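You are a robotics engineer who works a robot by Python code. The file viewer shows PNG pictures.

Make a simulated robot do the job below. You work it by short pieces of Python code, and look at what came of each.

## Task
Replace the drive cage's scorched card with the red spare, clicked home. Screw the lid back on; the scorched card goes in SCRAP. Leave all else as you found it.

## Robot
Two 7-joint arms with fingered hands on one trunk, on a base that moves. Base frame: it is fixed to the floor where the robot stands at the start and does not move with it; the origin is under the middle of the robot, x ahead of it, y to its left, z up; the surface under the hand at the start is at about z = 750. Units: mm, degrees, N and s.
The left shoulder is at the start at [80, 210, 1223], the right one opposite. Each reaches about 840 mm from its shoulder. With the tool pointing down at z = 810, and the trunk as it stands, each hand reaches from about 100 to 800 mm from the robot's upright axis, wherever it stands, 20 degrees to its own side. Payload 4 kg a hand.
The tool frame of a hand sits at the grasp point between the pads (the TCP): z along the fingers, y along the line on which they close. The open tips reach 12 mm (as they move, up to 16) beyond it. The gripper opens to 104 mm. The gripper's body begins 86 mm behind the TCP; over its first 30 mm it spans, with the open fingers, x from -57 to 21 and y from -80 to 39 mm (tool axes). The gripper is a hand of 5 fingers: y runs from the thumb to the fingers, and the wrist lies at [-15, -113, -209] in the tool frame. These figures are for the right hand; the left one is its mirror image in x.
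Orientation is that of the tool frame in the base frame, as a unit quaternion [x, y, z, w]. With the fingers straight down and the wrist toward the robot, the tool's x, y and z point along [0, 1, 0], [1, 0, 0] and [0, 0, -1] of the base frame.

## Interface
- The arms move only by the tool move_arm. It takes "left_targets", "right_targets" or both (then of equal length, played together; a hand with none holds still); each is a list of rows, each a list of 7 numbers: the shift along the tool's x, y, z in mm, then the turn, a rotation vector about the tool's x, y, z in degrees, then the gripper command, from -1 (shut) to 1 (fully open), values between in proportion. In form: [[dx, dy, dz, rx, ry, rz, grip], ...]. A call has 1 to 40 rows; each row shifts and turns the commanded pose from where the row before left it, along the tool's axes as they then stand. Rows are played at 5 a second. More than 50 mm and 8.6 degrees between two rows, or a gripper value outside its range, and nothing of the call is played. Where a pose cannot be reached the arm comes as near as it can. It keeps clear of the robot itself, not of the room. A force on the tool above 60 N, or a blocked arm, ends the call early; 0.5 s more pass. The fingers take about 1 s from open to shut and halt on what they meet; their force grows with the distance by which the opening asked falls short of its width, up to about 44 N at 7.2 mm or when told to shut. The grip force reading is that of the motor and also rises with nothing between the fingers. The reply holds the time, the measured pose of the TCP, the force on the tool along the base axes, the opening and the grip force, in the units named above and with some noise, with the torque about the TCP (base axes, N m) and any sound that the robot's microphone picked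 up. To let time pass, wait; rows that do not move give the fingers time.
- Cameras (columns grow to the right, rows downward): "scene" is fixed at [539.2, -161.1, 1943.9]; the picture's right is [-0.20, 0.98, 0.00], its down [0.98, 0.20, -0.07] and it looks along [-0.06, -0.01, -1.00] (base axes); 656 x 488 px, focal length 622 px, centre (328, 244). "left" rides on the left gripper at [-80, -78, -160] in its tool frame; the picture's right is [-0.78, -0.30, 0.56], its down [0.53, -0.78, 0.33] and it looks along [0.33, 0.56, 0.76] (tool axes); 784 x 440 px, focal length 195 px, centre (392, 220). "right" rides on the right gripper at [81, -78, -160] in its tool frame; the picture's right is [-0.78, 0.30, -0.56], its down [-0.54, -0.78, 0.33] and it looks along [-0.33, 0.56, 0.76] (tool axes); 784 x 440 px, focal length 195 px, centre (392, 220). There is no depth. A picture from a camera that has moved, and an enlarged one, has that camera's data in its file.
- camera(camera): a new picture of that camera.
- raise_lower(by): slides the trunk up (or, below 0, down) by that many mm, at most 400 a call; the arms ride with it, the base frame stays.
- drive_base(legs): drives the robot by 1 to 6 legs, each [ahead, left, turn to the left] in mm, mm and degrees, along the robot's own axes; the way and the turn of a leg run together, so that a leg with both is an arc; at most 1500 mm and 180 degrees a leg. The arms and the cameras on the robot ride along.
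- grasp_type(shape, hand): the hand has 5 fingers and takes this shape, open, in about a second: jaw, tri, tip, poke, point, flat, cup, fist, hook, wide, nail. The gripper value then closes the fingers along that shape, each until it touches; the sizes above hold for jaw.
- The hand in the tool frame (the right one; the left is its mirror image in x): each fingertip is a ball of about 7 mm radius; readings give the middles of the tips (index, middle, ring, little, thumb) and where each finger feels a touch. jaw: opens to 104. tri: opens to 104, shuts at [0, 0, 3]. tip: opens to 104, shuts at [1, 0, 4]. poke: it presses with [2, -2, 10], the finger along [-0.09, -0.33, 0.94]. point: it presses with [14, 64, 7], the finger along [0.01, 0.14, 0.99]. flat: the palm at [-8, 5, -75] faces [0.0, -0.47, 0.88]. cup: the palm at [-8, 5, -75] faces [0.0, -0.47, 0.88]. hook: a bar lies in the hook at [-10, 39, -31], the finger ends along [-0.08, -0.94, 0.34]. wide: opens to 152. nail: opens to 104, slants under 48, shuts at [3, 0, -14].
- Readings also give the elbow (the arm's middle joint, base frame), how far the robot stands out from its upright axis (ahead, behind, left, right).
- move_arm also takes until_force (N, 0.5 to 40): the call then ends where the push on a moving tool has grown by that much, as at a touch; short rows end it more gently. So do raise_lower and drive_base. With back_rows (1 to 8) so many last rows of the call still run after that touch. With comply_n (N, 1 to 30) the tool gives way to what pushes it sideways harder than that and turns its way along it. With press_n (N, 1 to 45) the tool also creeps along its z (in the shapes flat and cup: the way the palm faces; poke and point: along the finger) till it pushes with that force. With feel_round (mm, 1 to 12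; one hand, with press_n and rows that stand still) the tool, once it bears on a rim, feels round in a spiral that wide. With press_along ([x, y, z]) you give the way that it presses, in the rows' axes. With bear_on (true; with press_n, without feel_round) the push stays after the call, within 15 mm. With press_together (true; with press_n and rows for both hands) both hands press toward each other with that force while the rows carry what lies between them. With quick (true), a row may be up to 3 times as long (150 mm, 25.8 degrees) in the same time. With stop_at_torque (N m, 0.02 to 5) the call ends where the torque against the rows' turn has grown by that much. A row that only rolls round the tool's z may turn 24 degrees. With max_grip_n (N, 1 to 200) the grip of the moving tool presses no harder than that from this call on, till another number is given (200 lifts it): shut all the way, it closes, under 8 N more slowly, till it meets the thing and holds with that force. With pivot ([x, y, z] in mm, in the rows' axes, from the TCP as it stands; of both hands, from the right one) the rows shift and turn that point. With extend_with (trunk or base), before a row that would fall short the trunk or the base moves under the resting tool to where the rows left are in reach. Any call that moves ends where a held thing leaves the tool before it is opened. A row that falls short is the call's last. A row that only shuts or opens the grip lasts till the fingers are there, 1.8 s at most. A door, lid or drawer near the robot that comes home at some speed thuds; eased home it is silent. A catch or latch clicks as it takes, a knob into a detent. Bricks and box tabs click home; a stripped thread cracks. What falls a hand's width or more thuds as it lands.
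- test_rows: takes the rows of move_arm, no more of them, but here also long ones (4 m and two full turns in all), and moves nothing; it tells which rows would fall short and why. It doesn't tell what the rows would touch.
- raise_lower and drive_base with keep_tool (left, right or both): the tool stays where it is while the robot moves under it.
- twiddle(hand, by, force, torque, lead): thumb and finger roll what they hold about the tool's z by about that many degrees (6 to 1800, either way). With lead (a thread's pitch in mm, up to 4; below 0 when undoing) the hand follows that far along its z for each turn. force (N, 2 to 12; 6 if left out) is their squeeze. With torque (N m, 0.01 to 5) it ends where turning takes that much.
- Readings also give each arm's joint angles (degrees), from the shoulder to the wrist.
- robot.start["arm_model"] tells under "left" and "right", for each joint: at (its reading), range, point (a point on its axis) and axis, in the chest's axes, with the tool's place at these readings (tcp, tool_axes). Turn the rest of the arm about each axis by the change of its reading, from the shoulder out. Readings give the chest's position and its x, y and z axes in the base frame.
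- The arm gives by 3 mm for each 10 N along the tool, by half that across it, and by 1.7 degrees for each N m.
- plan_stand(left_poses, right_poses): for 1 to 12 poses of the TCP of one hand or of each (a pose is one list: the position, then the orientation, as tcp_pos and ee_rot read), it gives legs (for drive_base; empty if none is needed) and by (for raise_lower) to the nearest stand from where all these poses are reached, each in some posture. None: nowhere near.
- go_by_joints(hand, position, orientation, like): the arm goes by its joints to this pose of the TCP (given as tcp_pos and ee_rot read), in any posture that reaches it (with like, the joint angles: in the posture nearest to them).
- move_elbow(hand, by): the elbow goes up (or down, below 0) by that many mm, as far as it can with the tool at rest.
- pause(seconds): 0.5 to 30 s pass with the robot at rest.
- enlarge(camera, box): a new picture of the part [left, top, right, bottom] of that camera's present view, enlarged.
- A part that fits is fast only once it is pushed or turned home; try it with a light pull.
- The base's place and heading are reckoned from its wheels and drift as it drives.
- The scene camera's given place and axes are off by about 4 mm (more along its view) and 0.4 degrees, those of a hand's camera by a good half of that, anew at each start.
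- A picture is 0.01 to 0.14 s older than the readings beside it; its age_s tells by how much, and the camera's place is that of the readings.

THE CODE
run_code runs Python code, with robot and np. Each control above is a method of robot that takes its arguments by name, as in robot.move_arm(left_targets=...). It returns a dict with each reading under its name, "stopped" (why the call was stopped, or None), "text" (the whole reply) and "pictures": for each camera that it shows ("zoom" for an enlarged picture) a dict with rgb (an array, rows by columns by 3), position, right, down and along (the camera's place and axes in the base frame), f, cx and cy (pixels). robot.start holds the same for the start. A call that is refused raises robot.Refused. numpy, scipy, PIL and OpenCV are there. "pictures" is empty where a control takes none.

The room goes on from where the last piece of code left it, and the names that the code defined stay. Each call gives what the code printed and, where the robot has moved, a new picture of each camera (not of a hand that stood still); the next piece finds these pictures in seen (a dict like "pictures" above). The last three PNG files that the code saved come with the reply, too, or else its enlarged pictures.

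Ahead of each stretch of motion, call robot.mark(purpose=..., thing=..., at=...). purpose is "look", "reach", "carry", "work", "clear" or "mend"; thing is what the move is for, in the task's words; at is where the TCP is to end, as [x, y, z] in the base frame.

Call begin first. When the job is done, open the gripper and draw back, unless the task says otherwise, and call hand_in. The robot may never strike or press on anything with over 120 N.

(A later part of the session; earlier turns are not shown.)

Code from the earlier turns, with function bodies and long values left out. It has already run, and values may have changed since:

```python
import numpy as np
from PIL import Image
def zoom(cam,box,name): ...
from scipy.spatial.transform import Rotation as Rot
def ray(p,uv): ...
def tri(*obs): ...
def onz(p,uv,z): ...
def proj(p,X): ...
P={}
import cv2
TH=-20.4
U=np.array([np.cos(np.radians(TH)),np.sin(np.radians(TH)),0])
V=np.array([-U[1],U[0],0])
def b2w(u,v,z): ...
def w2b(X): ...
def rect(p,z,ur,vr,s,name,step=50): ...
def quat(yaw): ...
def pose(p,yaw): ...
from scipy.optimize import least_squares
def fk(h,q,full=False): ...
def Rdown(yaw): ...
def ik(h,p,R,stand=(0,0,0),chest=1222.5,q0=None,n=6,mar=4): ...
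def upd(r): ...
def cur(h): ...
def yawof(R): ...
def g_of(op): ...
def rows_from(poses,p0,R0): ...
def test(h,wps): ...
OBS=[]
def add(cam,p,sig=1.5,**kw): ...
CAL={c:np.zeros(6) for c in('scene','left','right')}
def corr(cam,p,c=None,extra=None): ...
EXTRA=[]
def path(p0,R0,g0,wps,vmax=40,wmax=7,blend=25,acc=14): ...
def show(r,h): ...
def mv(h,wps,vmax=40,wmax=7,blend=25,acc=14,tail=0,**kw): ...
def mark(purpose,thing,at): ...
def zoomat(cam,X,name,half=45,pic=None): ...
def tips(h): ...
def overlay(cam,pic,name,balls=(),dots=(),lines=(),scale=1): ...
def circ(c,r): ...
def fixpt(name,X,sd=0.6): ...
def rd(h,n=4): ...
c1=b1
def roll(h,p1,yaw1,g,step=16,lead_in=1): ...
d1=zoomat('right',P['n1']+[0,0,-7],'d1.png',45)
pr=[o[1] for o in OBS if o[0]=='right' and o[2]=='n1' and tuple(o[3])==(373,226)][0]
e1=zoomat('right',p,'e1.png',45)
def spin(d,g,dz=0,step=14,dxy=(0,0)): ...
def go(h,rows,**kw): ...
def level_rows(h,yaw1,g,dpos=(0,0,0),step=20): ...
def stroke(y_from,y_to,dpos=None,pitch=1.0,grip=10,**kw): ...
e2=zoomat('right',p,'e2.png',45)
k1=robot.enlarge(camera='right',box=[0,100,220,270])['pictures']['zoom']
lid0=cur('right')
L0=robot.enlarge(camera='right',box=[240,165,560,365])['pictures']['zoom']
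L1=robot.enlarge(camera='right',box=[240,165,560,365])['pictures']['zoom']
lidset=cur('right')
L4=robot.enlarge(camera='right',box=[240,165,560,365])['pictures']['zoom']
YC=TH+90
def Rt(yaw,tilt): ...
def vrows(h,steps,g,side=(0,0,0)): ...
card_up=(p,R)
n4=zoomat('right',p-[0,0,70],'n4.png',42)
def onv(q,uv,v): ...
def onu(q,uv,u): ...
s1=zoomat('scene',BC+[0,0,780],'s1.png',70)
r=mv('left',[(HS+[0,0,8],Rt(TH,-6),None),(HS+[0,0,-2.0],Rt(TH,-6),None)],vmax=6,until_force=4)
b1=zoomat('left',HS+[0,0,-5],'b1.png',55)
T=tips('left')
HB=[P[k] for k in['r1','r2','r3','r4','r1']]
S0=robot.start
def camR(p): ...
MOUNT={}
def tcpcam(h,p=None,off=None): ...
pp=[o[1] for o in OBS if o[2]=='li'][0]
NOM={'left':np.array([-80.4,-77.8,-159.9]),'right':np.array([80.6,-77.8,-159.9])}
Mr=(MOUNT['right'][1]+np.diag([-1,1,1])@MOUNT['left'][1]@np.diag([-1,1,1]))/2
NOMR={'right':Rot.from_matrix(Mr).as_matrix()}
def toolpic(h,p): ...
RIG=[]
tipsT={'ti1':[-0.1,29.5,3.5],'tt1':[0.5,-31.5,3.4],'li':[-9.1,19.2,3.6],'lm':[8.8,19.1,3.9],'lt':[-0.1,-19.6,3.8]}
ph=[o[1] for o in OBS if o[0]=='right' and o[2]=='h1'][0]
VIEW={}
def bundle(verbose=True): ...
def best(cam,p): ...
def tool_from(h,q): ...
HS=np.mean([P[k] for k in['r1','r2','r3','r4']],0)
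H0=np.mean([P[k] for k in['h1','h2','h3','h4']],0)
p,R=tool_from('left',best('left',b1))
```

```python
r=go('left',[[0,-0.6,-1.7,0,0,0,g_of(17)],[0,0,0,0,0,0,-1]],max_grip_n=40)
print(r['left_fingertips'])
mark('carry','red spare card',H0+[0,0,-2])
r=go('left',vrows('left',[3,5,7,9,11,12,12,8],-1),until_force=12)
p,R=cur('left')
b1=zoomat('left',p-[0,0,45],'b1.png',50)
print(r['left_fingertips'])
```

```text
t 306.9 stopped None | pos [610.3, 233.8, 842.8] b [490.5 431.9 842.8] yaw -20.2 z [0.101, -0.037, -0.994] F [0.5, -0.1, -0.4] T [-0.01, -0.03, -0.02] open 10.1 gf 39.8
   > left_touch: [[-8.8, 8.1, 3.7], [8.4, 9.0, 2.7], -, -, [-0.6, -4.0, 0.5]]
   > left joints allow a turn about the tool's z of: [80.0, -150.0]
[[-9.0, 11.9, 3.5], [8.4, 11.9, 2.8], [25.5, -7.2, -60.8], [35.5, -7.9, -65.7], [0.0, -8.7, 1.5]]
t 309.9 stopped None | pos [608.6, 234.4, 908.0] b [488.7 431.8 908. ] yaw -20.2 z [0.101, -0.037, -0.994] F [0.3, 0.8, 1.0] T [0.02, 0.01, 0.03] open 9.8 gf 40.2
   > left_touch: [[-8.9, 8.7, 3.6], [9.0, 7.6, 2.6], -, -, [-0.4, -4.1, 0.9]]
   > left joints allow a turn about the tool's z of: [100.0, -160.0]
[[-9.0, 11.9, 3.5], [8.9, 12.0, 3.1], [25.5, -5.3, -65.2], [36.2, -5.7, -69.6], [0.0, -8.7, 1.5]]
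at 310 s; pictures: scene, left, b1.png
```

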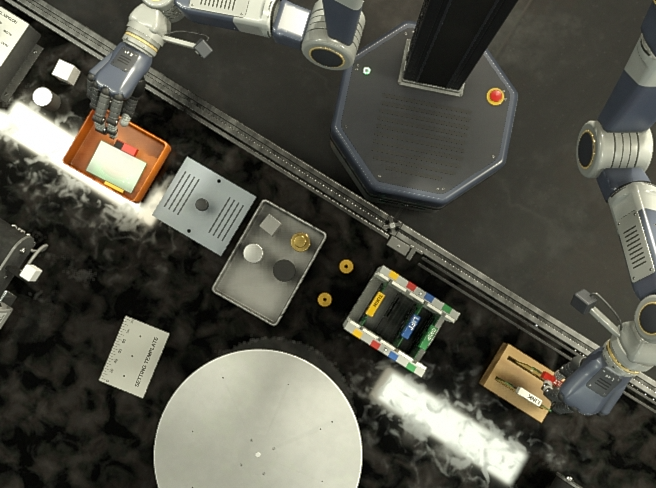

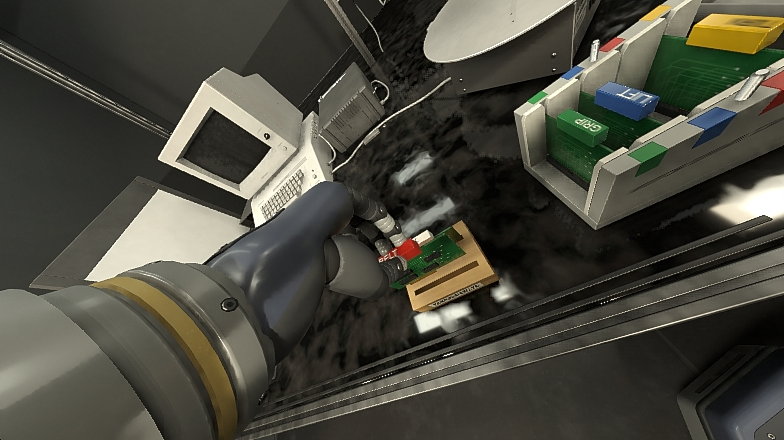

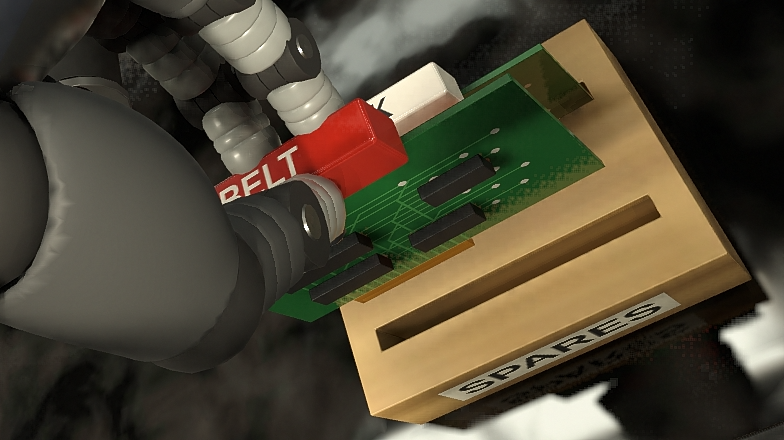

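```python
qs=corr('scene',s1)
c=[onz(qs,a,758) for a in[(274,201),(431,280),(379,385),(219,305),(283,350),(348,382)]]
print([np.linalg.norm(c[i]-c[j]).round(1) for i,j in[(0,1),(1,2),(2,3),(3,0),(4,5),(3,4),(2,5)]])
b2=zoomat('left',p-[0,0,45],'b2.png',37)
Image.fromarray(cv2.resize(b2['rgb'],None,fx=1.6,fy=1.6,interpolation=cv2.INTER_CUBIC)).save('b2.png')
```

```text
[np.float64(98.6), np.float64(64.7), np.float64(100.0), np.float64(65.1), np.float64(40.5), np.float64(43.9), np.float64(17.2)]
at 310 s; pictures: b2.png
```

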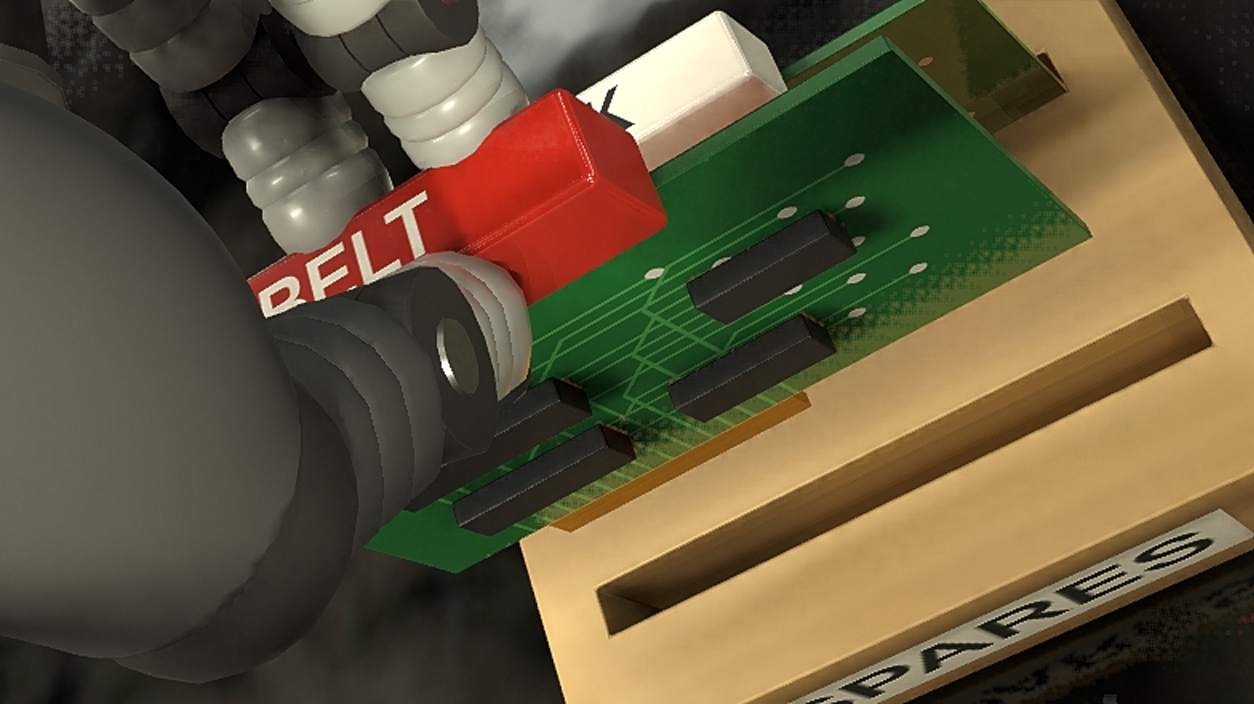

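```python
def cardpts(w=49.8,hb=82.0):
    return dict(tr=(-w,-1.2,16),tr2=(-w,1.2,16),br=(-w,-1.2,hb),bl=(w,-1.2,hb),tl=(w,-1.2,16),tgr=(-8,-1.2,hb+7.5),tgl=(32,-1.2,hb+7.5),hr2=(-21.7,5.7,0.3),hr=(-21.7,-5.7,0.3),hb=(-21.7,-5.7,15.7))
def fitcard(pic,obs,sc=1.6,edge=None,prior=np.array([-0.2,2.0,-2.3,6,0,0]),sd=np.array([1,0.7,1,5,3,2])):
    q=corr('left',toolpic('left',pic))
    def f(x):
        Rc=Rot.from_rotvec(np.radians(x[3:6])).as_matrix();M=cardpts(x[6],x[7]);r=[]
        pr_=lambda k:proj(q,x[:3]+Rc@np.array(M[k]))
        for k,uv in obs.items():r+=list((pr_(k)-np.array(uv)/sc)/(2.5 if k[0]=='h' or k[:2]=='tg' else 1.2))
        if edge is not None:
            a,b=pr_('tl'),pr_('bl');d=(b-a)/np.linalg.norm(b-a);e=np.array(edge)/sc-a;r.append((d[0]*e[1]-d[1]*e[0])/1.2)
        return np.r_[r,(x[:6]-prior)/sd,(x[6]-49.8)/.3,(x[7]-82)/1.0]
    s=least_squares(f,np.r_[prior,49.8,82]);cov=np.linalg.inv(s.jac.T@s.jac)
    print('pose',s.x.round(2).tolist(),'sd',np.sqrt(np.diag(cov)).round(2).tolist(),'res',s.fun.round(1));return s.x
xc=fitcard(b2,dict(tr=(893,50),tr2=(884,36),br=(1093,236),bl=(457,573),tgr=(811,405),tgl=(570,531),hr2=(561,88),hr=(592,178),hb=(668,220)),edge=(365,547))
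Rc=Rot.from_rotvec(np.radians(xc[3:6])).as_matrix();tc=xc[:3]
def tool_for_card(top,yaw=YC):
    Rw=Rdown(yaw);Rtool=Rw@Rc.T;return np.array(top)-Rtool@tc,Rtool
for z in (964,865):
    pt,Rtl=tool_for_card(np.r_[H0[:2],z]);print(pt,w2b(pt),Rtl[:,2].round(3).tolist(),ik('left',pt,Rtl,n=2,mar=1,q0=[-39,58,-6,31,-29,-102,108]))
```

```text
pose [0.02, 1.55, -2.3, 5.15, 0.59, -0.52, 49.98, 81.42] sd [0.29, 0.37, 0.72, 0.33, 0.22, 0.18, 0.19, 0.86] res [-0.2  0.9 -0.7 -1.6 -1.1  1.  -2.  -0.3  3.6 -0.8  3.2 -0.8 -0.1 -0.7
  1.1  0.3  0.5  1.2 -0.2  0.2 -0.6  0.  -0.2  0.2 -0.3  0.6 -0.6]
[559.8 -45.  961.6] [540.4 153.  961.6] [0.041, 0.08, -0.996] (np.float64(1.710054458872244e-05), array([ -38.9,   66.7,   -9.7,   33.9,  -33.1, -112.9,  101. ]))
[559.8 -45.  862.6] [540.4 153.  862.6] [0.041, 0.08, -0.996] (np.float64(6.0102290767751546e-05), array([ -40.1,   63. ,   -8.4,   21.7,  -31.7, -100.2,  110.8]))
at 310 s; pictures: none, as the robot has not moved
```

```python
pt,Rtl=tool_for_card(np.r_[H0[:2],965])
p,R=cur('left')
wps=[(b2w(495,410,995),Rot.from_euler('z',8,degrees=True).as_matrix()@R,-1),(np.r_[pt[:2],995],Rtl,-1),(pt,Rtl,-1)]
poses=path(p,R,-1,wps,vmax=32,wmax=6,blend=22)
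print(len(poses),robot.test_rows(left_targets=rows_from(poses+[(pt-[0,0,50],Rtl,-1),(pt-[0,0,108],Rtl,-1)],p,R))['text'])
r=mv('left',wps,vmax=32,wmax=6,blend=22)
print(r['left_joint angles'],r['chest position'])
p,R=cur('left');print('target',pt,'reading',p,'camera',tcpcam('left',off=NOM['left'])[0])
v1=zoomat('left',b2w(540,154,885),'v1.png',60)
v2=zoomat('left',b2w(492,154,875),'v2.png',37)
v3=zoomat('left',b2w(588,154,875),'v3.png',37)
```

```text
20 every row is in reach
left fingertips at the last pose, as now bent (base frame): [[572.0, -36.0, 854.0], [555.0, -30.0, 854.0], [531.0, -45.0, 920.0], [520.0, -42.0, 925.0], [556.0, -52.0, 854.0]]
t 314.3 stopped None | pos [558.7, -44.7, 965.3] b [539.2 152.9 965.3] yaw 68.7 z [0.039, 0.078, -0.996] F [0.1, -0.1, -1.1] T [-0.02, 0.05, 0.01] open 9.7 gf 39.8
   > left_touch: [[-9.0, 9.5, 2.4], [10.2, 7.7, 2.0], -, -, [0.5, -4.7, 1.2]]
   > left joints allow a turn about the tool's z of: [200.0, -20.0]
[-40.6, 65.8, -3.6, 36.1, -39.3, -112.7, 98.4] [1.9, -2.4, 1223.6]
target [559.8 -45.  962.6] reading [558.7 -44.7 965.3] camera [559.9 -45.  965.1]
at 314 s; pictures: scene, left, v1.png, v2.png, v3.png
```

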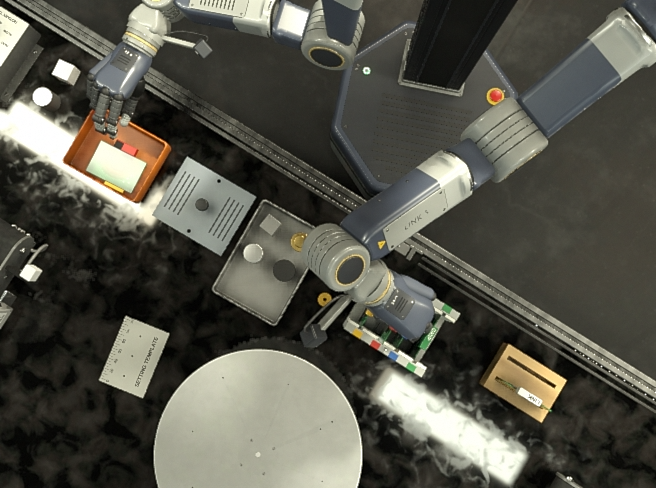

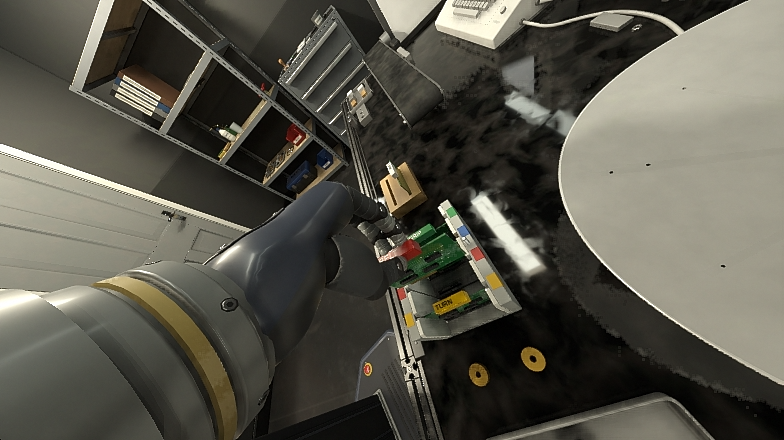

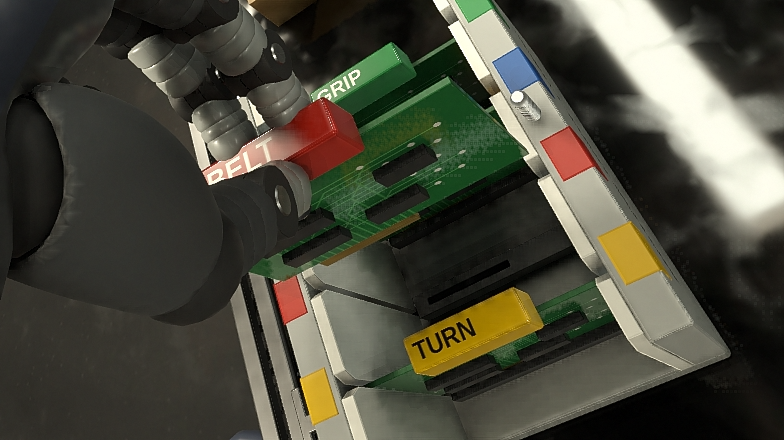

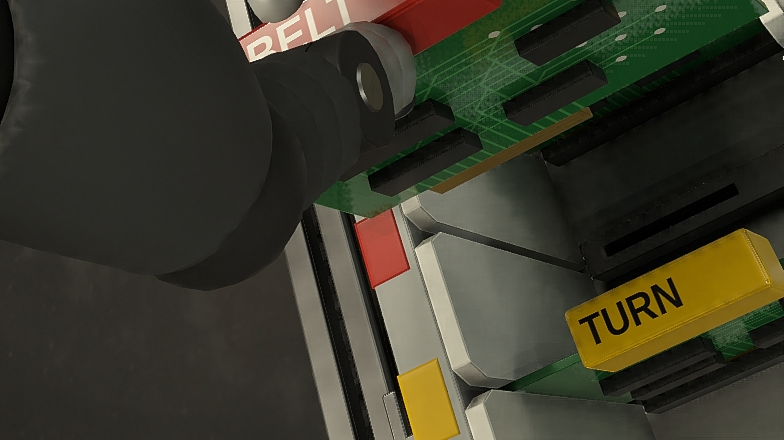

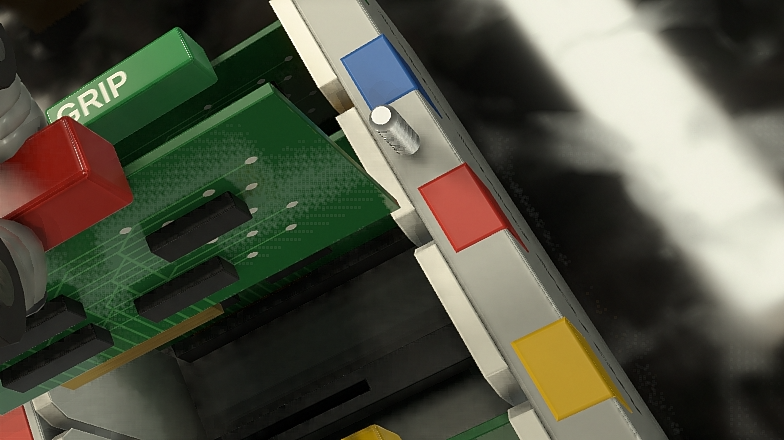

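```python
add('left',v3,1.2,t6=(418,188),t8=(465,162),t7=(507,227),t5=(456,253),n2=(381,116))
add('left',v2,1.2,t1=(410,268),t3=(374,290),t4=(355,223))
bundle(['t1','t2','t5','t6','n1','n2'])
def cardnow(pic2,pic3,bl,br,tr=None):
    pt_,Rt_=tool_from('left',best('left',pic3))
    M=cardpts(xc[6],xc[7]);out={}
    for k in('bl','br','tr'):
        out[k]=pt_+Rt_@(tc+Rc@np.array(M[k]))
    print('tool',w2b(pt_),'yaw',round(yawof(Rt_),2),'card down',w2b(Rt_@Rc[:,2]*100),'card a',w2b(Rt_@Rc[:,0]*100))
    for k,pic,uv in[('bl',pic2,bl),('br',pic3,br),('tr',pic3,tr)]:
        if uv is not None:print(k,w2b(out[k]),'pred',proj(best('left',pic),out[k]),'seen',uv,'seen at that z',w2b(onz(best('left',pic),uv,out[k][2])))
    return pt_,Rt_
pt_,Rt_=cardnow(v2,v3,(372,218),(399,207),(273,89))
SV=np.mean([w2b(P[k])[1] for k in['t1','t2','t3','t4']]),np.mean([w2b(P[k])[1] for k in['t5','t6','t7','t8']]);print('slot v near/far',SV,'u mid',w2b((P['n1']+P['n2'])/2))
q=best('left',v2)
for n,a in[('throat+v',(433,222)),('throat-v',(441,233)),('low',(585,272))]:print(n,w2b(onu(q,a,492.7)))
L=[]
for uu in(490.5,590.5):L.append([b2w(uu,154.4,z) for z in(885,868,850,780)])
overlay('left',best('left',v1)|{},'o1.png',lines=[]) 
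def ov(q,name,lines=(),dots=(),scale=1.5):
    keep=CAL['scene'].copy();CAL['scene']=np.zeros(6);overlay('scene',q,name,lines=lines,dots=dots,scale=scale);CAL['scene']=keep
ov(best('left',v1),'o1.png',lines=L)
```

```text
n1 [514.3  -7.7 884.7] bench [484.7 172.  884.7]
n2 [619.2 -46.6 884.7] bench [596.6 172.2 884.7]
t1 [507.9 -32.5 867.2] bench [487.4 146.5 867.2]
t2 [513.2 -18.  867.4] bench [487.3 162.  867.4]
t5 [607.5 -69.7 866.6] bench [593.7 146.4 866.6]
t6 [613.  -54.9 866.6] bench [593.7 162.2 866.6]
rms 0.5 bad []
{'scene': [0.71, -1.86, 0.53, 0.35, -0.14, 0.01], 'left': [-0.11, 0.36, 1.06, -0.19, -0.1, -0.36], 'right': [1.24, -0.27, 4.7, -0.0, -0.03, 0.09]}
view sd [0.36, 0.34, 0.33, 0.06, 0.05, 0.04] rig [-0.1  0.5 -0.7  1.2  0.4 -0.4  0.5  0.  -0.2 -0.   0.8  0.6  0.1 -0.1
  0.7  0.7]
tool [540.5 153.3 964.9] yaw 68.65 card down [  -0.4   -0.1 -100. ] card a [-100.     0.8    0.4]
bl [490.1 153.7 886.1] pred [366.4 221.5] seen (372, 218) seen at that z [491.8 153.8 886.1]
br [590.1 152.9 885.7] pred [396.8 208.2] seen (399, 207) seen at that z [590.6 152.9 885.7]
tr [590.3 153.  951.1] pred [273.   91.5] seen (273, 89) seen at that z [590.5 153.4 951.1]
slot v near/far (np.float64(154.33568560399658), np.float64(154.33945429361057)) u mid [540.7 172.1 884.7]
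throat+v [492.7 156.8 858.6]
throat-v [492.7 154.3 856.2]
low [492.7 155.2 770.3]
at 314 s; pictures: o1.png
```

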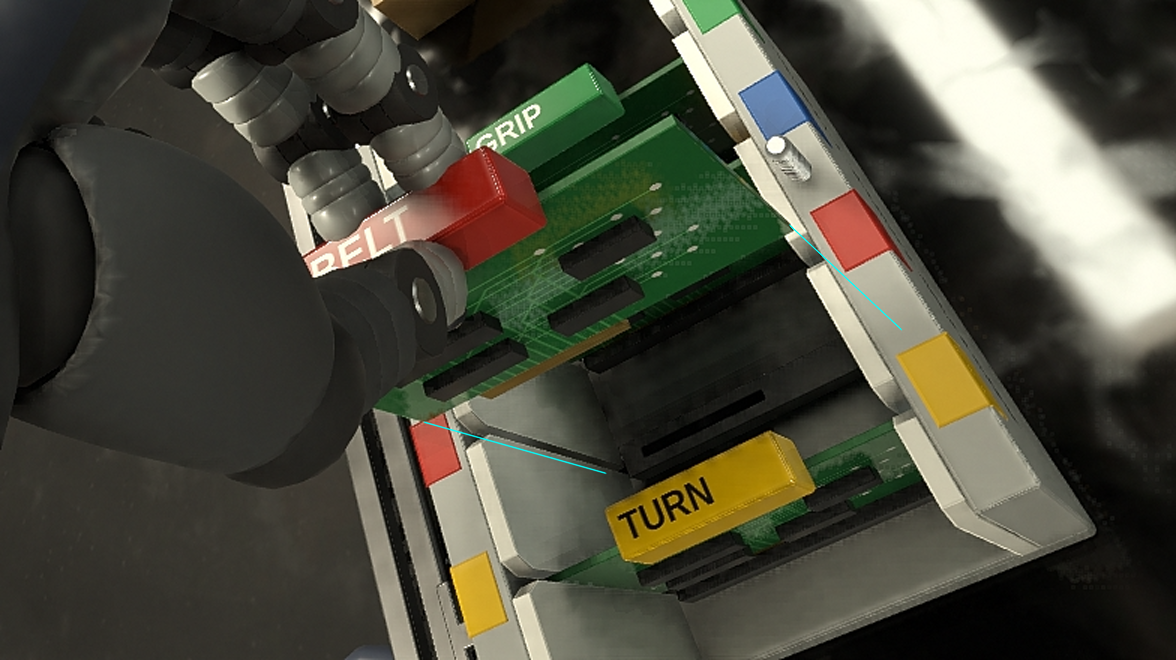

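```python
p,R=cur('left')
R2=Rot.from_euler('z',0.5,degrees=True).as_matrix()@R
d=-0.3*U-0.2*V
mark('work','red spare card',H0+[0,0,-2])
r=mv('left',[(p+d+[0,0,-8],R2,-1),(p+d+[0,0,-45],R2,-1)],vmax=4.5,until_force=5)
w1=zoomat('left',b2w(540,154,870),'w1.png',60)
```

```text
t 317.1 stopped None | pos [559.8, -45.9, 919.1] b [540.7 152.1 919.1] yaw 69.3 z [0.039, 0.078, -0.996] F [-0.3, -0.2, 0.0] T [-0.03, 0.01, 0.02] open 10.1 gf 39.8
   > left_touch: [[-6.3, 7.9, 3.5], [8.8, 7.9, 2.2], -, -, [-0.1, -3.5, 0.6]]
   > left joints allow a turn about the tool's z of: [200.0, -10.0]
at 317 s; pictures: scene, left, w1.png
```

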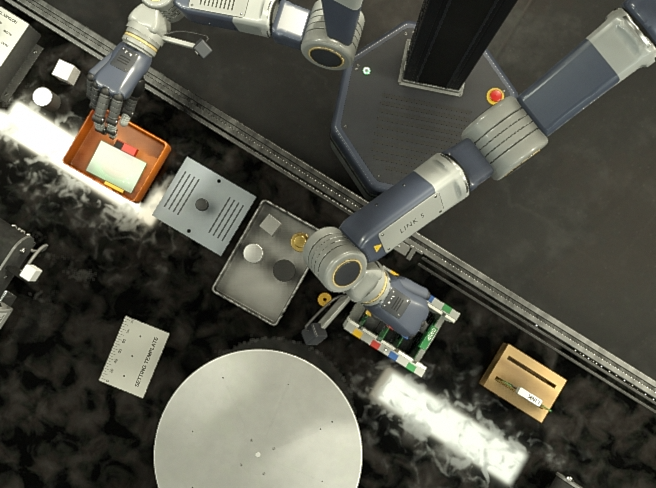

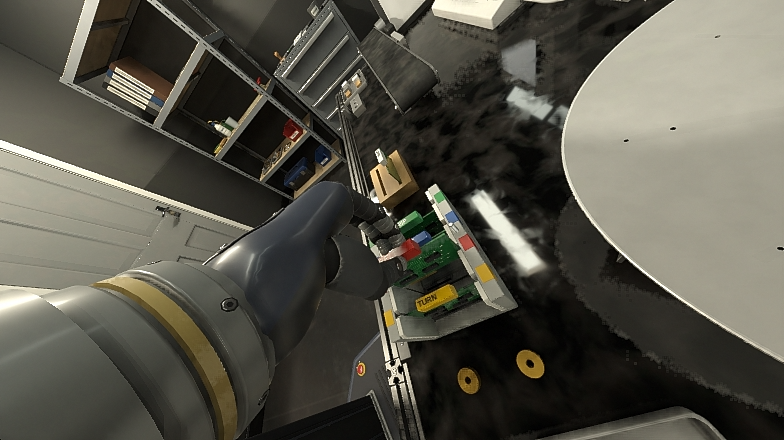

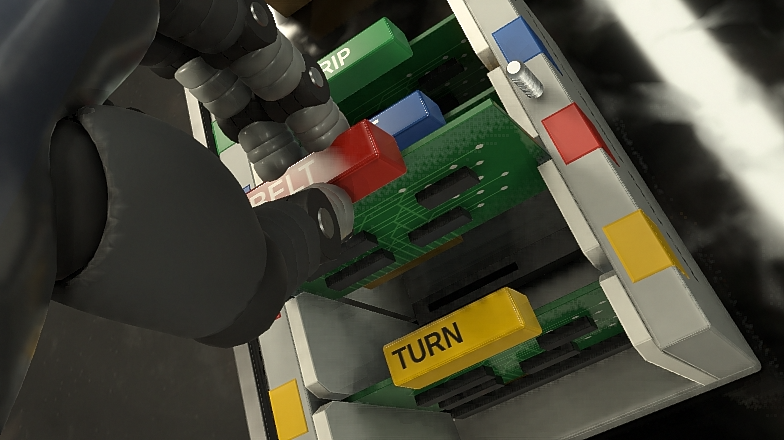

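```python
r=go('left',vrows('left',[-4]+[-5]*7+[-3]*3+[-2]*5,-1),until_force=7)
w1=zoomat('left',b2w(540,154,865),'w1.png',60)
print(tcpcam('left',off=NOM['left'])[0],r['left_joint angles'],r['chest position'])
```

```text
t 320.9 stopped stopped in row 16 (left hand): the force on the tool changed by as much as was asked; the commanded pose now lies on the row's line, as far along as the tool got | pos [560.5, -44.2, 867.3] b [540.8 153.9 867.3] yaw 69.1 z [0.037, 0.079, -0.996] F [-0.7, -2.1, 0.1] T [0.0, 0.01, -0.01] open 10.1 gf 39.9
   > left_touch: [[-6.7, 8.3, 3.0], [8.9, 7.6, 3.0], -, -, [0.5, -3.7, 0.8]]
   > left joints allow a turn about the tool's z of: [190.0, -10.0]
   > stopped in row 16 (left hand): the force on the tool changed by as much as was asked; the commanded pose now lies on the row's line, as far along as the tool got
[560.7 -46.4 866.6] [-41.2, 62.3, -2.3, 23.7, -37.5, -100.6, 109.0] [1.8, -2.8, 1223.5]
at 321 s; pictures: scene, left, w1.png
```

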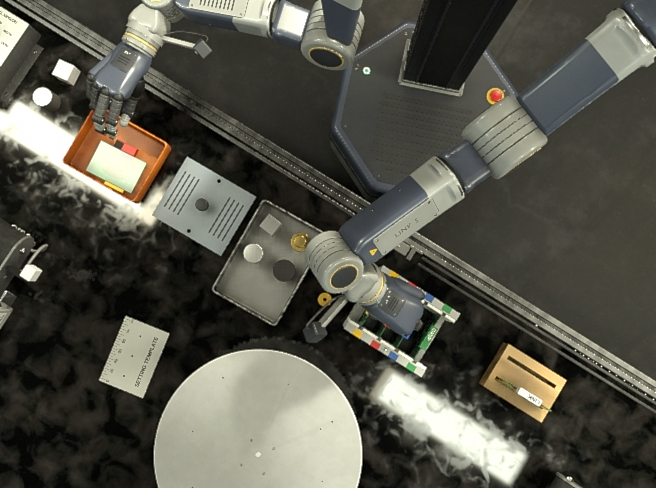

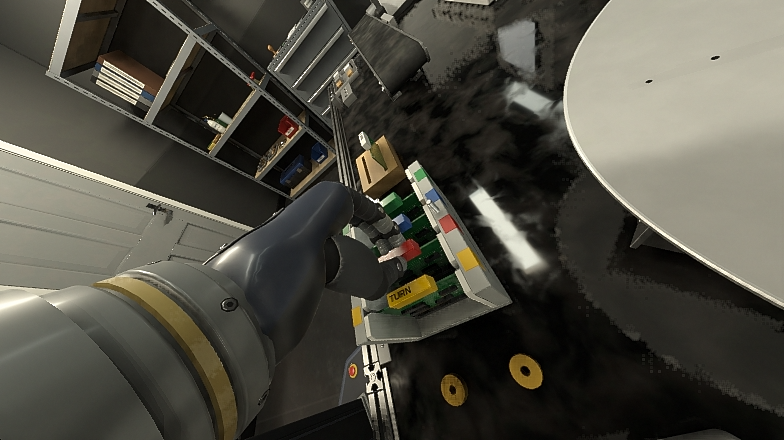

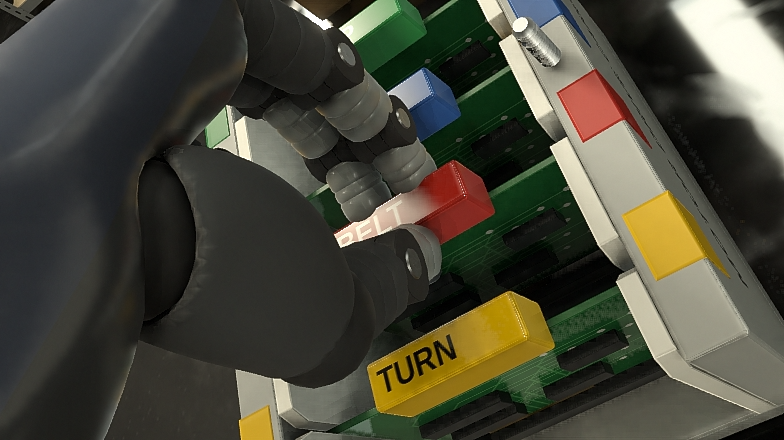

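```python
r=go('left',vrows('left',[-1.5]*10,-1),until_force=32,max_grip_n=44)
w2=zoomat('left',b2w(540,154,865),'w2.png',60)
print(tcpcam('left',off=NOM['left'])[0],r['left_joint angles'],r['chest position'],r['left_fingertips'])
```

```text
t 323.3 stopped None | pos [559.5, -45.7, 861.3] b [540.3 152.2 861.3] yaw 69.3 z [0.045, 0.081, -0.996] F [-3.7, 1.4, 15.6] T [0.03, 0.01, -0.01] open 10.4 gf 44.4
   > left_touch: [[-6.5, 8.2, 1.8], [9.2, 7.5, 1.4], -, -, [1.4, -4.1, 0.5]]
   > left joints allow a turn about the tool's z of: [190.0, 0.0]
   > heard: snap
[560.2 -47.7 861.8] [-41.3, 63.1, -2.3, 20.9, -37.6, -98.9, 110.6] [-0.8, -1.6, 1224.3] [[-7.2, 10.8, 2.7], [8.9, 10.8, 2.0], [24.6, -4.0, -65.4], [36.2, -5.7, -69.6], [0.8, -7.4, 1.0]]
at 323 s; pictures: scene, left, w2.png
```

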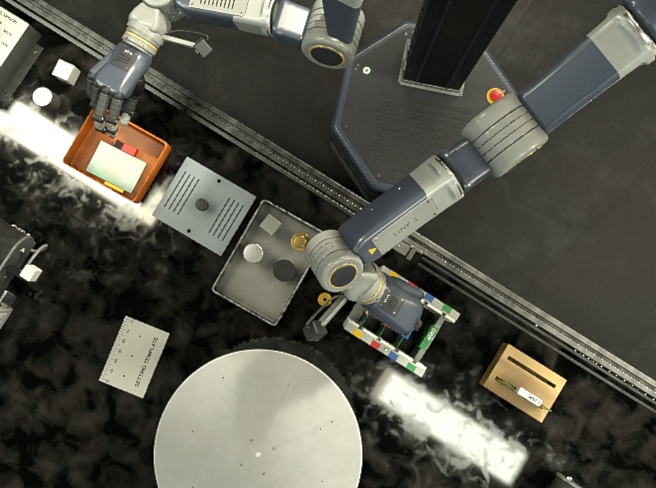

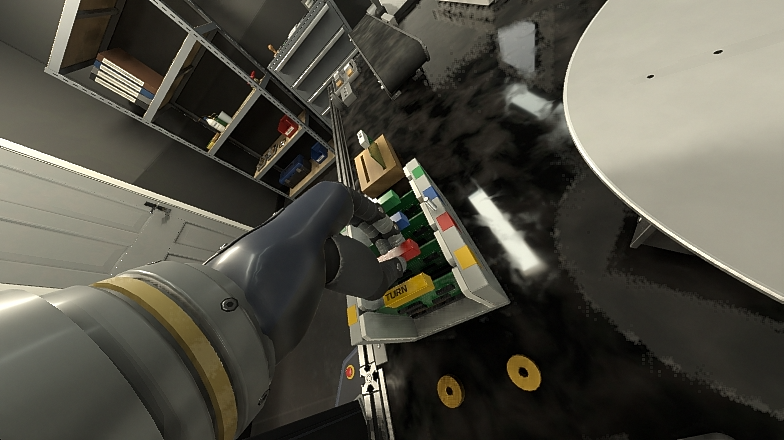

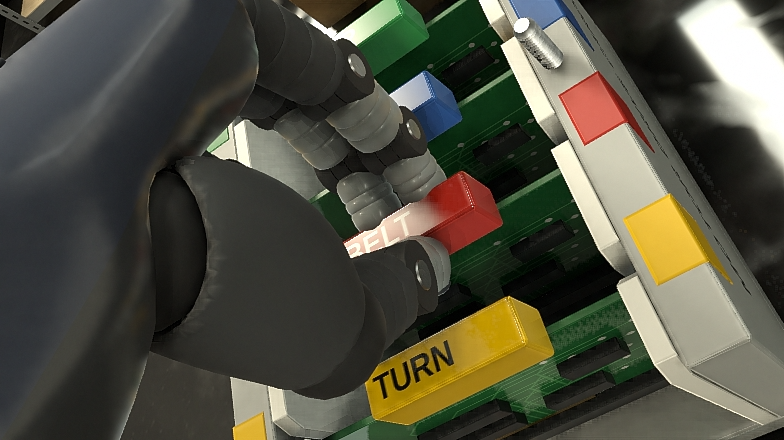

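```python
r=go('left',vrows('left',[2,2,1.5],-1))
f0=r['left_wrist_force'][2]
r=go('left',vrows('left',[1]*7,-1),until_force=float(max(3,f0+5)))
w3=zoomat('left',b2w(540,154,865),'w3.png',60)
print(tcpcam('left',off=NOM['left'])[0])
```

```text
t 323.9 stopped None | pos [559.2, -45.5, 861.7] b [540.  152.3 861.7] yaw 69.4 z [0.041, 0.082, -0.996] F [-2.0, 0.0, 8.4] T [0.01, -0.01, 0.05] open 10.0 gf 44.1
   > left_touch: [[-8.5, 7.6, 2.2], [9.6, 8.0, 2.3], -, -, [1.0, -3.1, 0.8]]
   > left joints allow a turn about the tool's z of: [190.0, -10.0]
t 325.7 stopped None | pos [559.5, -44.3, 862.8] b [539.9 153.5 862.8] yaw 69.3 z [0.035, 0.081, -0.996] F [0.8, -0.2, -2.6] T [0.0, 0.0, 0.04] open 10.1 gf 43.8
   > left_touch: [[-8.2, 7.1, 2.3], [8.0, 6.7, 2.2], -, -, [0.1, -4.4, 0.3]]
   > left joints allow a turn about the tool's z of: [190.0, -10.0]
[558.4 -45.4 863.3]
at 326 s; pictures: scene, w3.png
```

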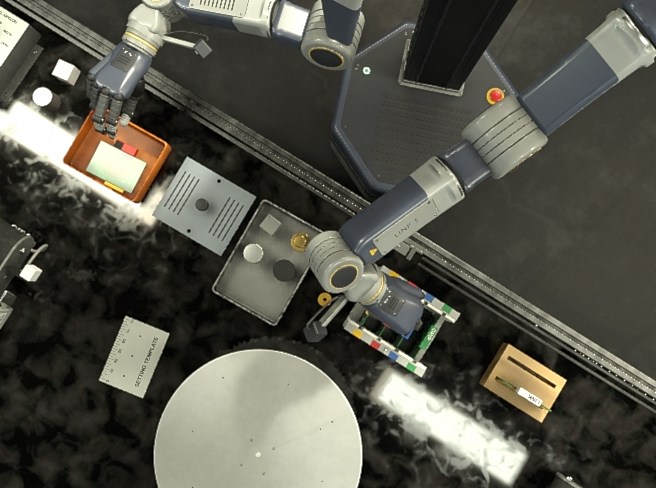

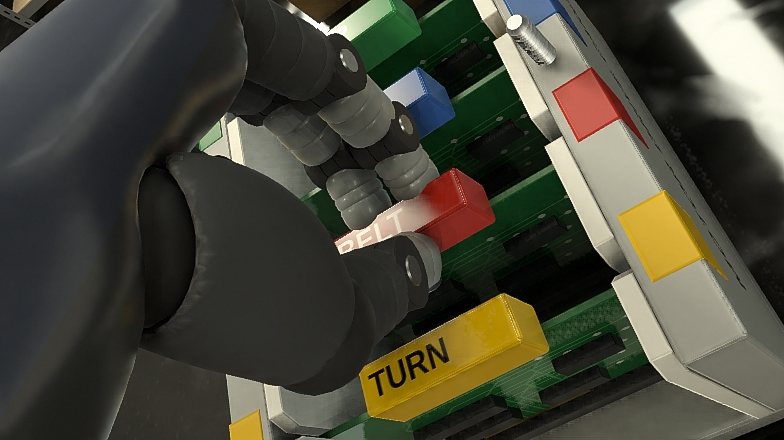

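```python
LH=np.array([472.3,225.7,993.8])
mark('clear','red spare card',LH)
g=g_of(17.5)
r=go('left',[[0,0,0,0,0,0,g]])
p,R=cur('left')
r=mv('left',[(p+[0,0,30],R,g),(p+[0,0,95]+25*V,R,g_of(30)),(LH,Rdown(0),g_of(60))],vmax=38,acc=9,blend=30)
m4=zoomat('scene',b2w(540,154,860),'m4.png',41)
m5=zoomat('left',b2w(540,165,860),'m5.png',60)
```

```text
t 326.8 stopped None | pos [558.9, -45.5, 864.9] b [539.7 152.2 864.9] yaw 69.3 z [0.037, 0.081, -0.996] F [0.2, 0.1, -0.9] T [0.01, 0.03, -0.02] open 17.8 gf 0.0
   > left_touch: [[-7.9, 6.3, 3.2], -, -, -, -]
   > left joints allow a turn about the tool's z of: [190.0, -10.0]
t 330.8 stopped None | pos [472.1, 226.4, 993.7] b [363.6 376.8 993.7] yaw 0.2 z [-0.003, 0.003, -1.0] F [0.8, -0.8, -0.1] T [0.0, 0.03, -0.01] open 58.7 gf 0.0
   > left joints allow a turn about the tool's z of: [210.0, -200.0]
at 331 s; pictures: scene, left, m4.png, m5.png
```

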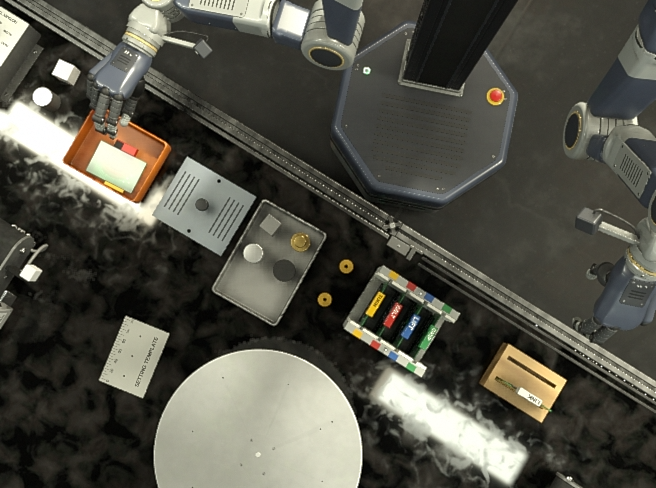

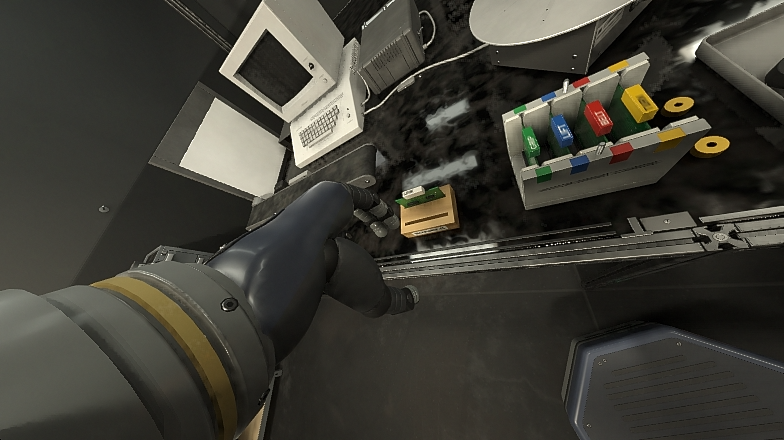

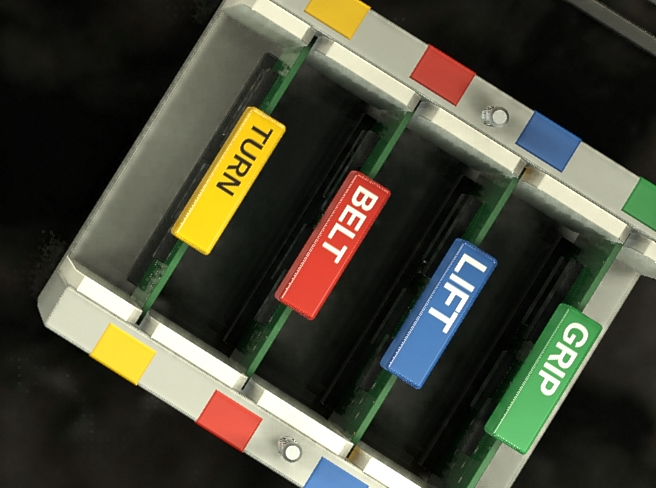

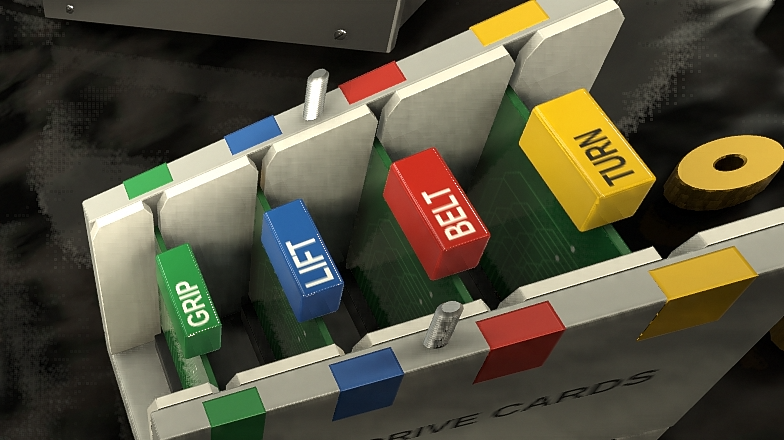

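```python
qs,ql=corr('scene',m4),corr('left',m5)
for nm,A_,B_ in[('red',[(357,170),(391,190),(313,320),(277,299)],[(490,229),(442,247),(390,165),(434,147)]),('blue',[(462,237),(497,257),(419,388),(384,368)],[(343,281),(300,296),(265,212),(302,198)])]:
    print(nm,w2b(np.mean([tri((qs,a),(ql,b))[0] for a,b in zip(A_,B_)],0)))
print('studs',w2b(onz(qs,(500,116.5),884.7)),w2b(onz(qs,(292,452.5),884.7)))
pl4,Rl4=tool_from('right',corr('right',L4));print(pl4,lidset[0])
KL=(pl4+lidset[0])/2+lidset[1]@np.array([0.3,0.8,0]);print(KL)
mark('reach','cage lid knob',KL)
p,R=cur('right')
r=mv('right',[(b2w(530,-380,872),Rt(-18,-28),g_of(38)),(KL+[0,0,65],Rdown(TH),g_of(42)),(KL+[0,0,18],Rdown(TH),g_of(42))],vmax=35,blend=30)
b1=zoomat('right',KL,'b1.png',90)
```

```text
red [540.4 153.9 864.1]
blue [540.7 190.3 863.6]
studs [484.6 172.2 884.7] [596.7 171.9 884.7]
[ 430.6 -427.5  774.1] [ 429.4 -428.9  774.6]
[ 430.9 -428.2  774.3]
t 333.6 stopped None | pos [429.3, -429.4, 792.7] b [ 552.1 -252.8  792.7] yaw -20.4 z [-0.002, 0.003, -1.0] F [0.0, -0.4, 0.5] T [0.03, 0.0, -0.01] open 41.5 gf 0.1
   > right joints allow a turn about the tool's z of: [190.0, -170.0]
at 334 s; pictures: scene, right, b1.png
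```

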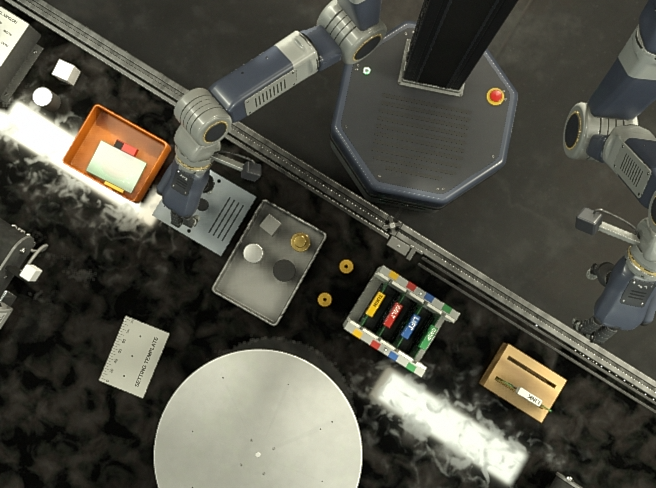

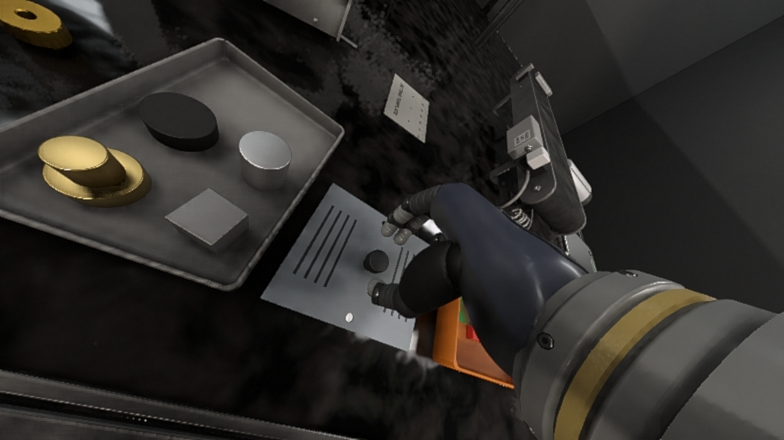

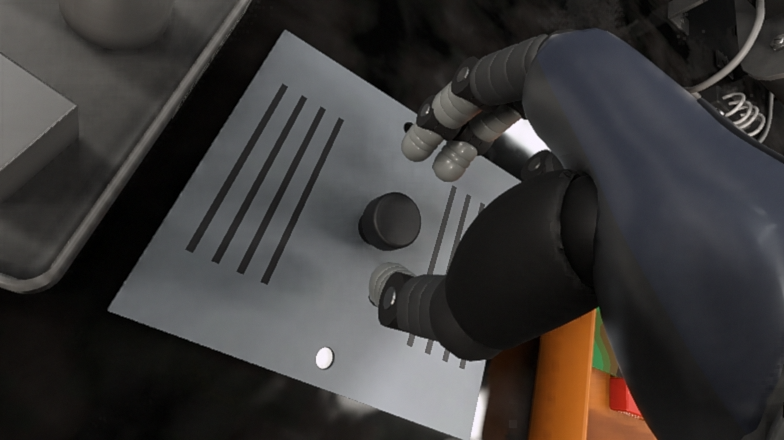

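```python
KC=np.r_[(P['n1'][:2]+P['n2'][:2])/2,np.mean([P[k][2] for k in 'ABCD'])]   # lid top centre when seated
Rb=Rdown(TH)
LM={k:Rb.T@(P[k]-KC) for k in['A','B','C','D','s1','s2','s3','s4']}
for k in('n1','n2'):LM['o'+k[1]]=Rb.T@(np.r_[P[k][:2],KC[2]]-KC)
print({k:v.round(1).tolist() for k,v in LM.items()})
def fitlid(h,sets,x0=(0,0,22,0,0,0)):
    def f(x):
        Rl=Rot.from_rotvec(np.radians(x[3:])).as_matrix();r=[]
        for pic,obs in sets:
            q=corr(h,toolpic(h,pic))
            for k,uv in obs.items():r+=list(proj(q,x[:3]+Rl@LM[k])-uv)
        return np.array(r)
    s=least_squares(f,np.array(x0,float));print('lid in tool',s.x.round(2).tolist(),'res',s.fun.round(1));return s.x
xl=fitlid('right',[(b1,dict(C=(285,29),B=(108,309),s3=(265,283),s4=(341,120),s2=(455,187),o1=(324.5,357.5)))])
x0l=fitlid('right',[(L0,dict(C=(262,19),B=(82,281),s3=(238,259),s4=(312,106),A=(432,421),s1=(377,324)))])
x1l=fitlid('right',[(L1,dict(C=(254,22),B=(83,288),s3=(240,263),s4=(307,108),A=(434,417),s1=(377,324),o1=(298.5,337)))])
```

```text
{'A': [-77.3, -65.6, -0.0], 'B': [77.4, -66.2, 0.1], 'C': [77.4, 65.2, -0.0], 'D': [-77.4, 65.0, -0.0], 's1': [-34.8, -39.9, -0.1], 's2': [-34.9, 39.9, -0.0], 's3': [35.0, -39.8, -0.1], 's4': [35.0, 39.9, 0.0], 'o1': [-0.1, -55.9, 0.0], 'o2': [0.1, 55.9, 0.0]}
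lid in tool [-1.07, 0.89, 39.22, -0.48, -0.02, -1.47] res [ 1.1  1.3 -0.2  1.  -1.4 -1.   0.7 -1.4 -0.7 -0.2  0.7 -0.1]
lid in tool [0.36, 0.82, 18.92, 1.09, 1.0, -0.17] res [-1.1 -0.1  1.1  0.1 -0.1 -0.5  0.5 -1.2  0.5  0.2 -1.4  1.5]
lid in tool [0.64, 0.5, 20.66, 3.35, 2.19, -1.55] res [-0.2  0.3  0.8  0.8 -1.2 -1.3  0.2 -0.9  0.2  0.5 -1.   0.7  1.  -0.2]
at 334 s; pictures: none, as the robot has not moved
```

```python
g=g_of(40)
r=go('right',[[-0.5,0.1,5,0,0,0,g],[-0.6,0.1,7,0,0,0,g],[0,0,5,0,0,0,g],[0,0,2.5,0,0,0,g]],until_force=5)
r=go('right',[[0,0,0,0,0,0,g_of(30)],[0,0,0,0,0,0,-1]],max_grip_n=22)
L5=robot.enlarge(camera='right',box=[240,165,560,365])['pictures']['zoom'];Image.fromarray(L5['rgb']).save('L5.png')
mark('carry','cage lid',KC+[0,0,20])
p,R=cur('right')
R2=Rot.from_euler('z',-1.3,degrees=True).as_matrix()@R
r=mv('right',[(p+[0,0,110],R,-1),(b2w(545,-60,935),R2,-1),(KC+[0,0,66],R2,-1),(KC+[0,0,50],R2,-1)],vmax=34,acc=10,blend=45)
L6=robot.enlarge(camera='right',box=[240,165,560,365])['pictures']['zoom'];Image.fromarray(L6['rgb']).save('L6.png')
L7=zoomat('left',KC+[0,0,12],'L7.png',90)
```

```text
t 334.8 stopped None | pos [427.7, -429.3, 774.0] b [ 550.5 -253.3  774. ] yaw -20.4 z [-0.002, 0.003, -1.0] F [1.2, -0.4, 0.0] T [0.0, -0.02, 0.02] open 40.3 gf 0.0
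   > right joints allow a turn about the tool's z of: [190.0, -170.0]
t 336.9 stopped None | pos [427.9, -429.4, 774.4] b [ 550.7 -253.3  774.4] yaw -20.4 z [-0.001, 0.002, -1.0] F [0.2, 1.0, 0.7] T [0.03, -0.02, 0.01] open 14.7 gf 21.9
   > right_touch: [[7.3, 10.1, 5.6], [-6.9, 11.3, 3.4], -, -, [-0.3, -9.7, 2.7]]
   > right joints allow a turn about the tool's z of: [190.0, -170.0]
t 341.9 stopped None | pos [569.3, -28.3, 917.8] b [543.5 171.9 917.8] yaw -21.5 z [-0.004, 0.002, -1.0] F [0.0, 0.2, -1.7] T [0.02, 0.0, -0.01] open 14.0 gf 22.0
   > right_touch: [[6.7, 10.2, 3.9], [-6.1, 10.9, 4.1], -, -, [0.2, -11.1, 3.0]]
   > right joints allow a turn about the tool's z of: [90.0, -150.0]
at 342 s; pictures: scene, right, L5.png, L6.png, L7.png
```

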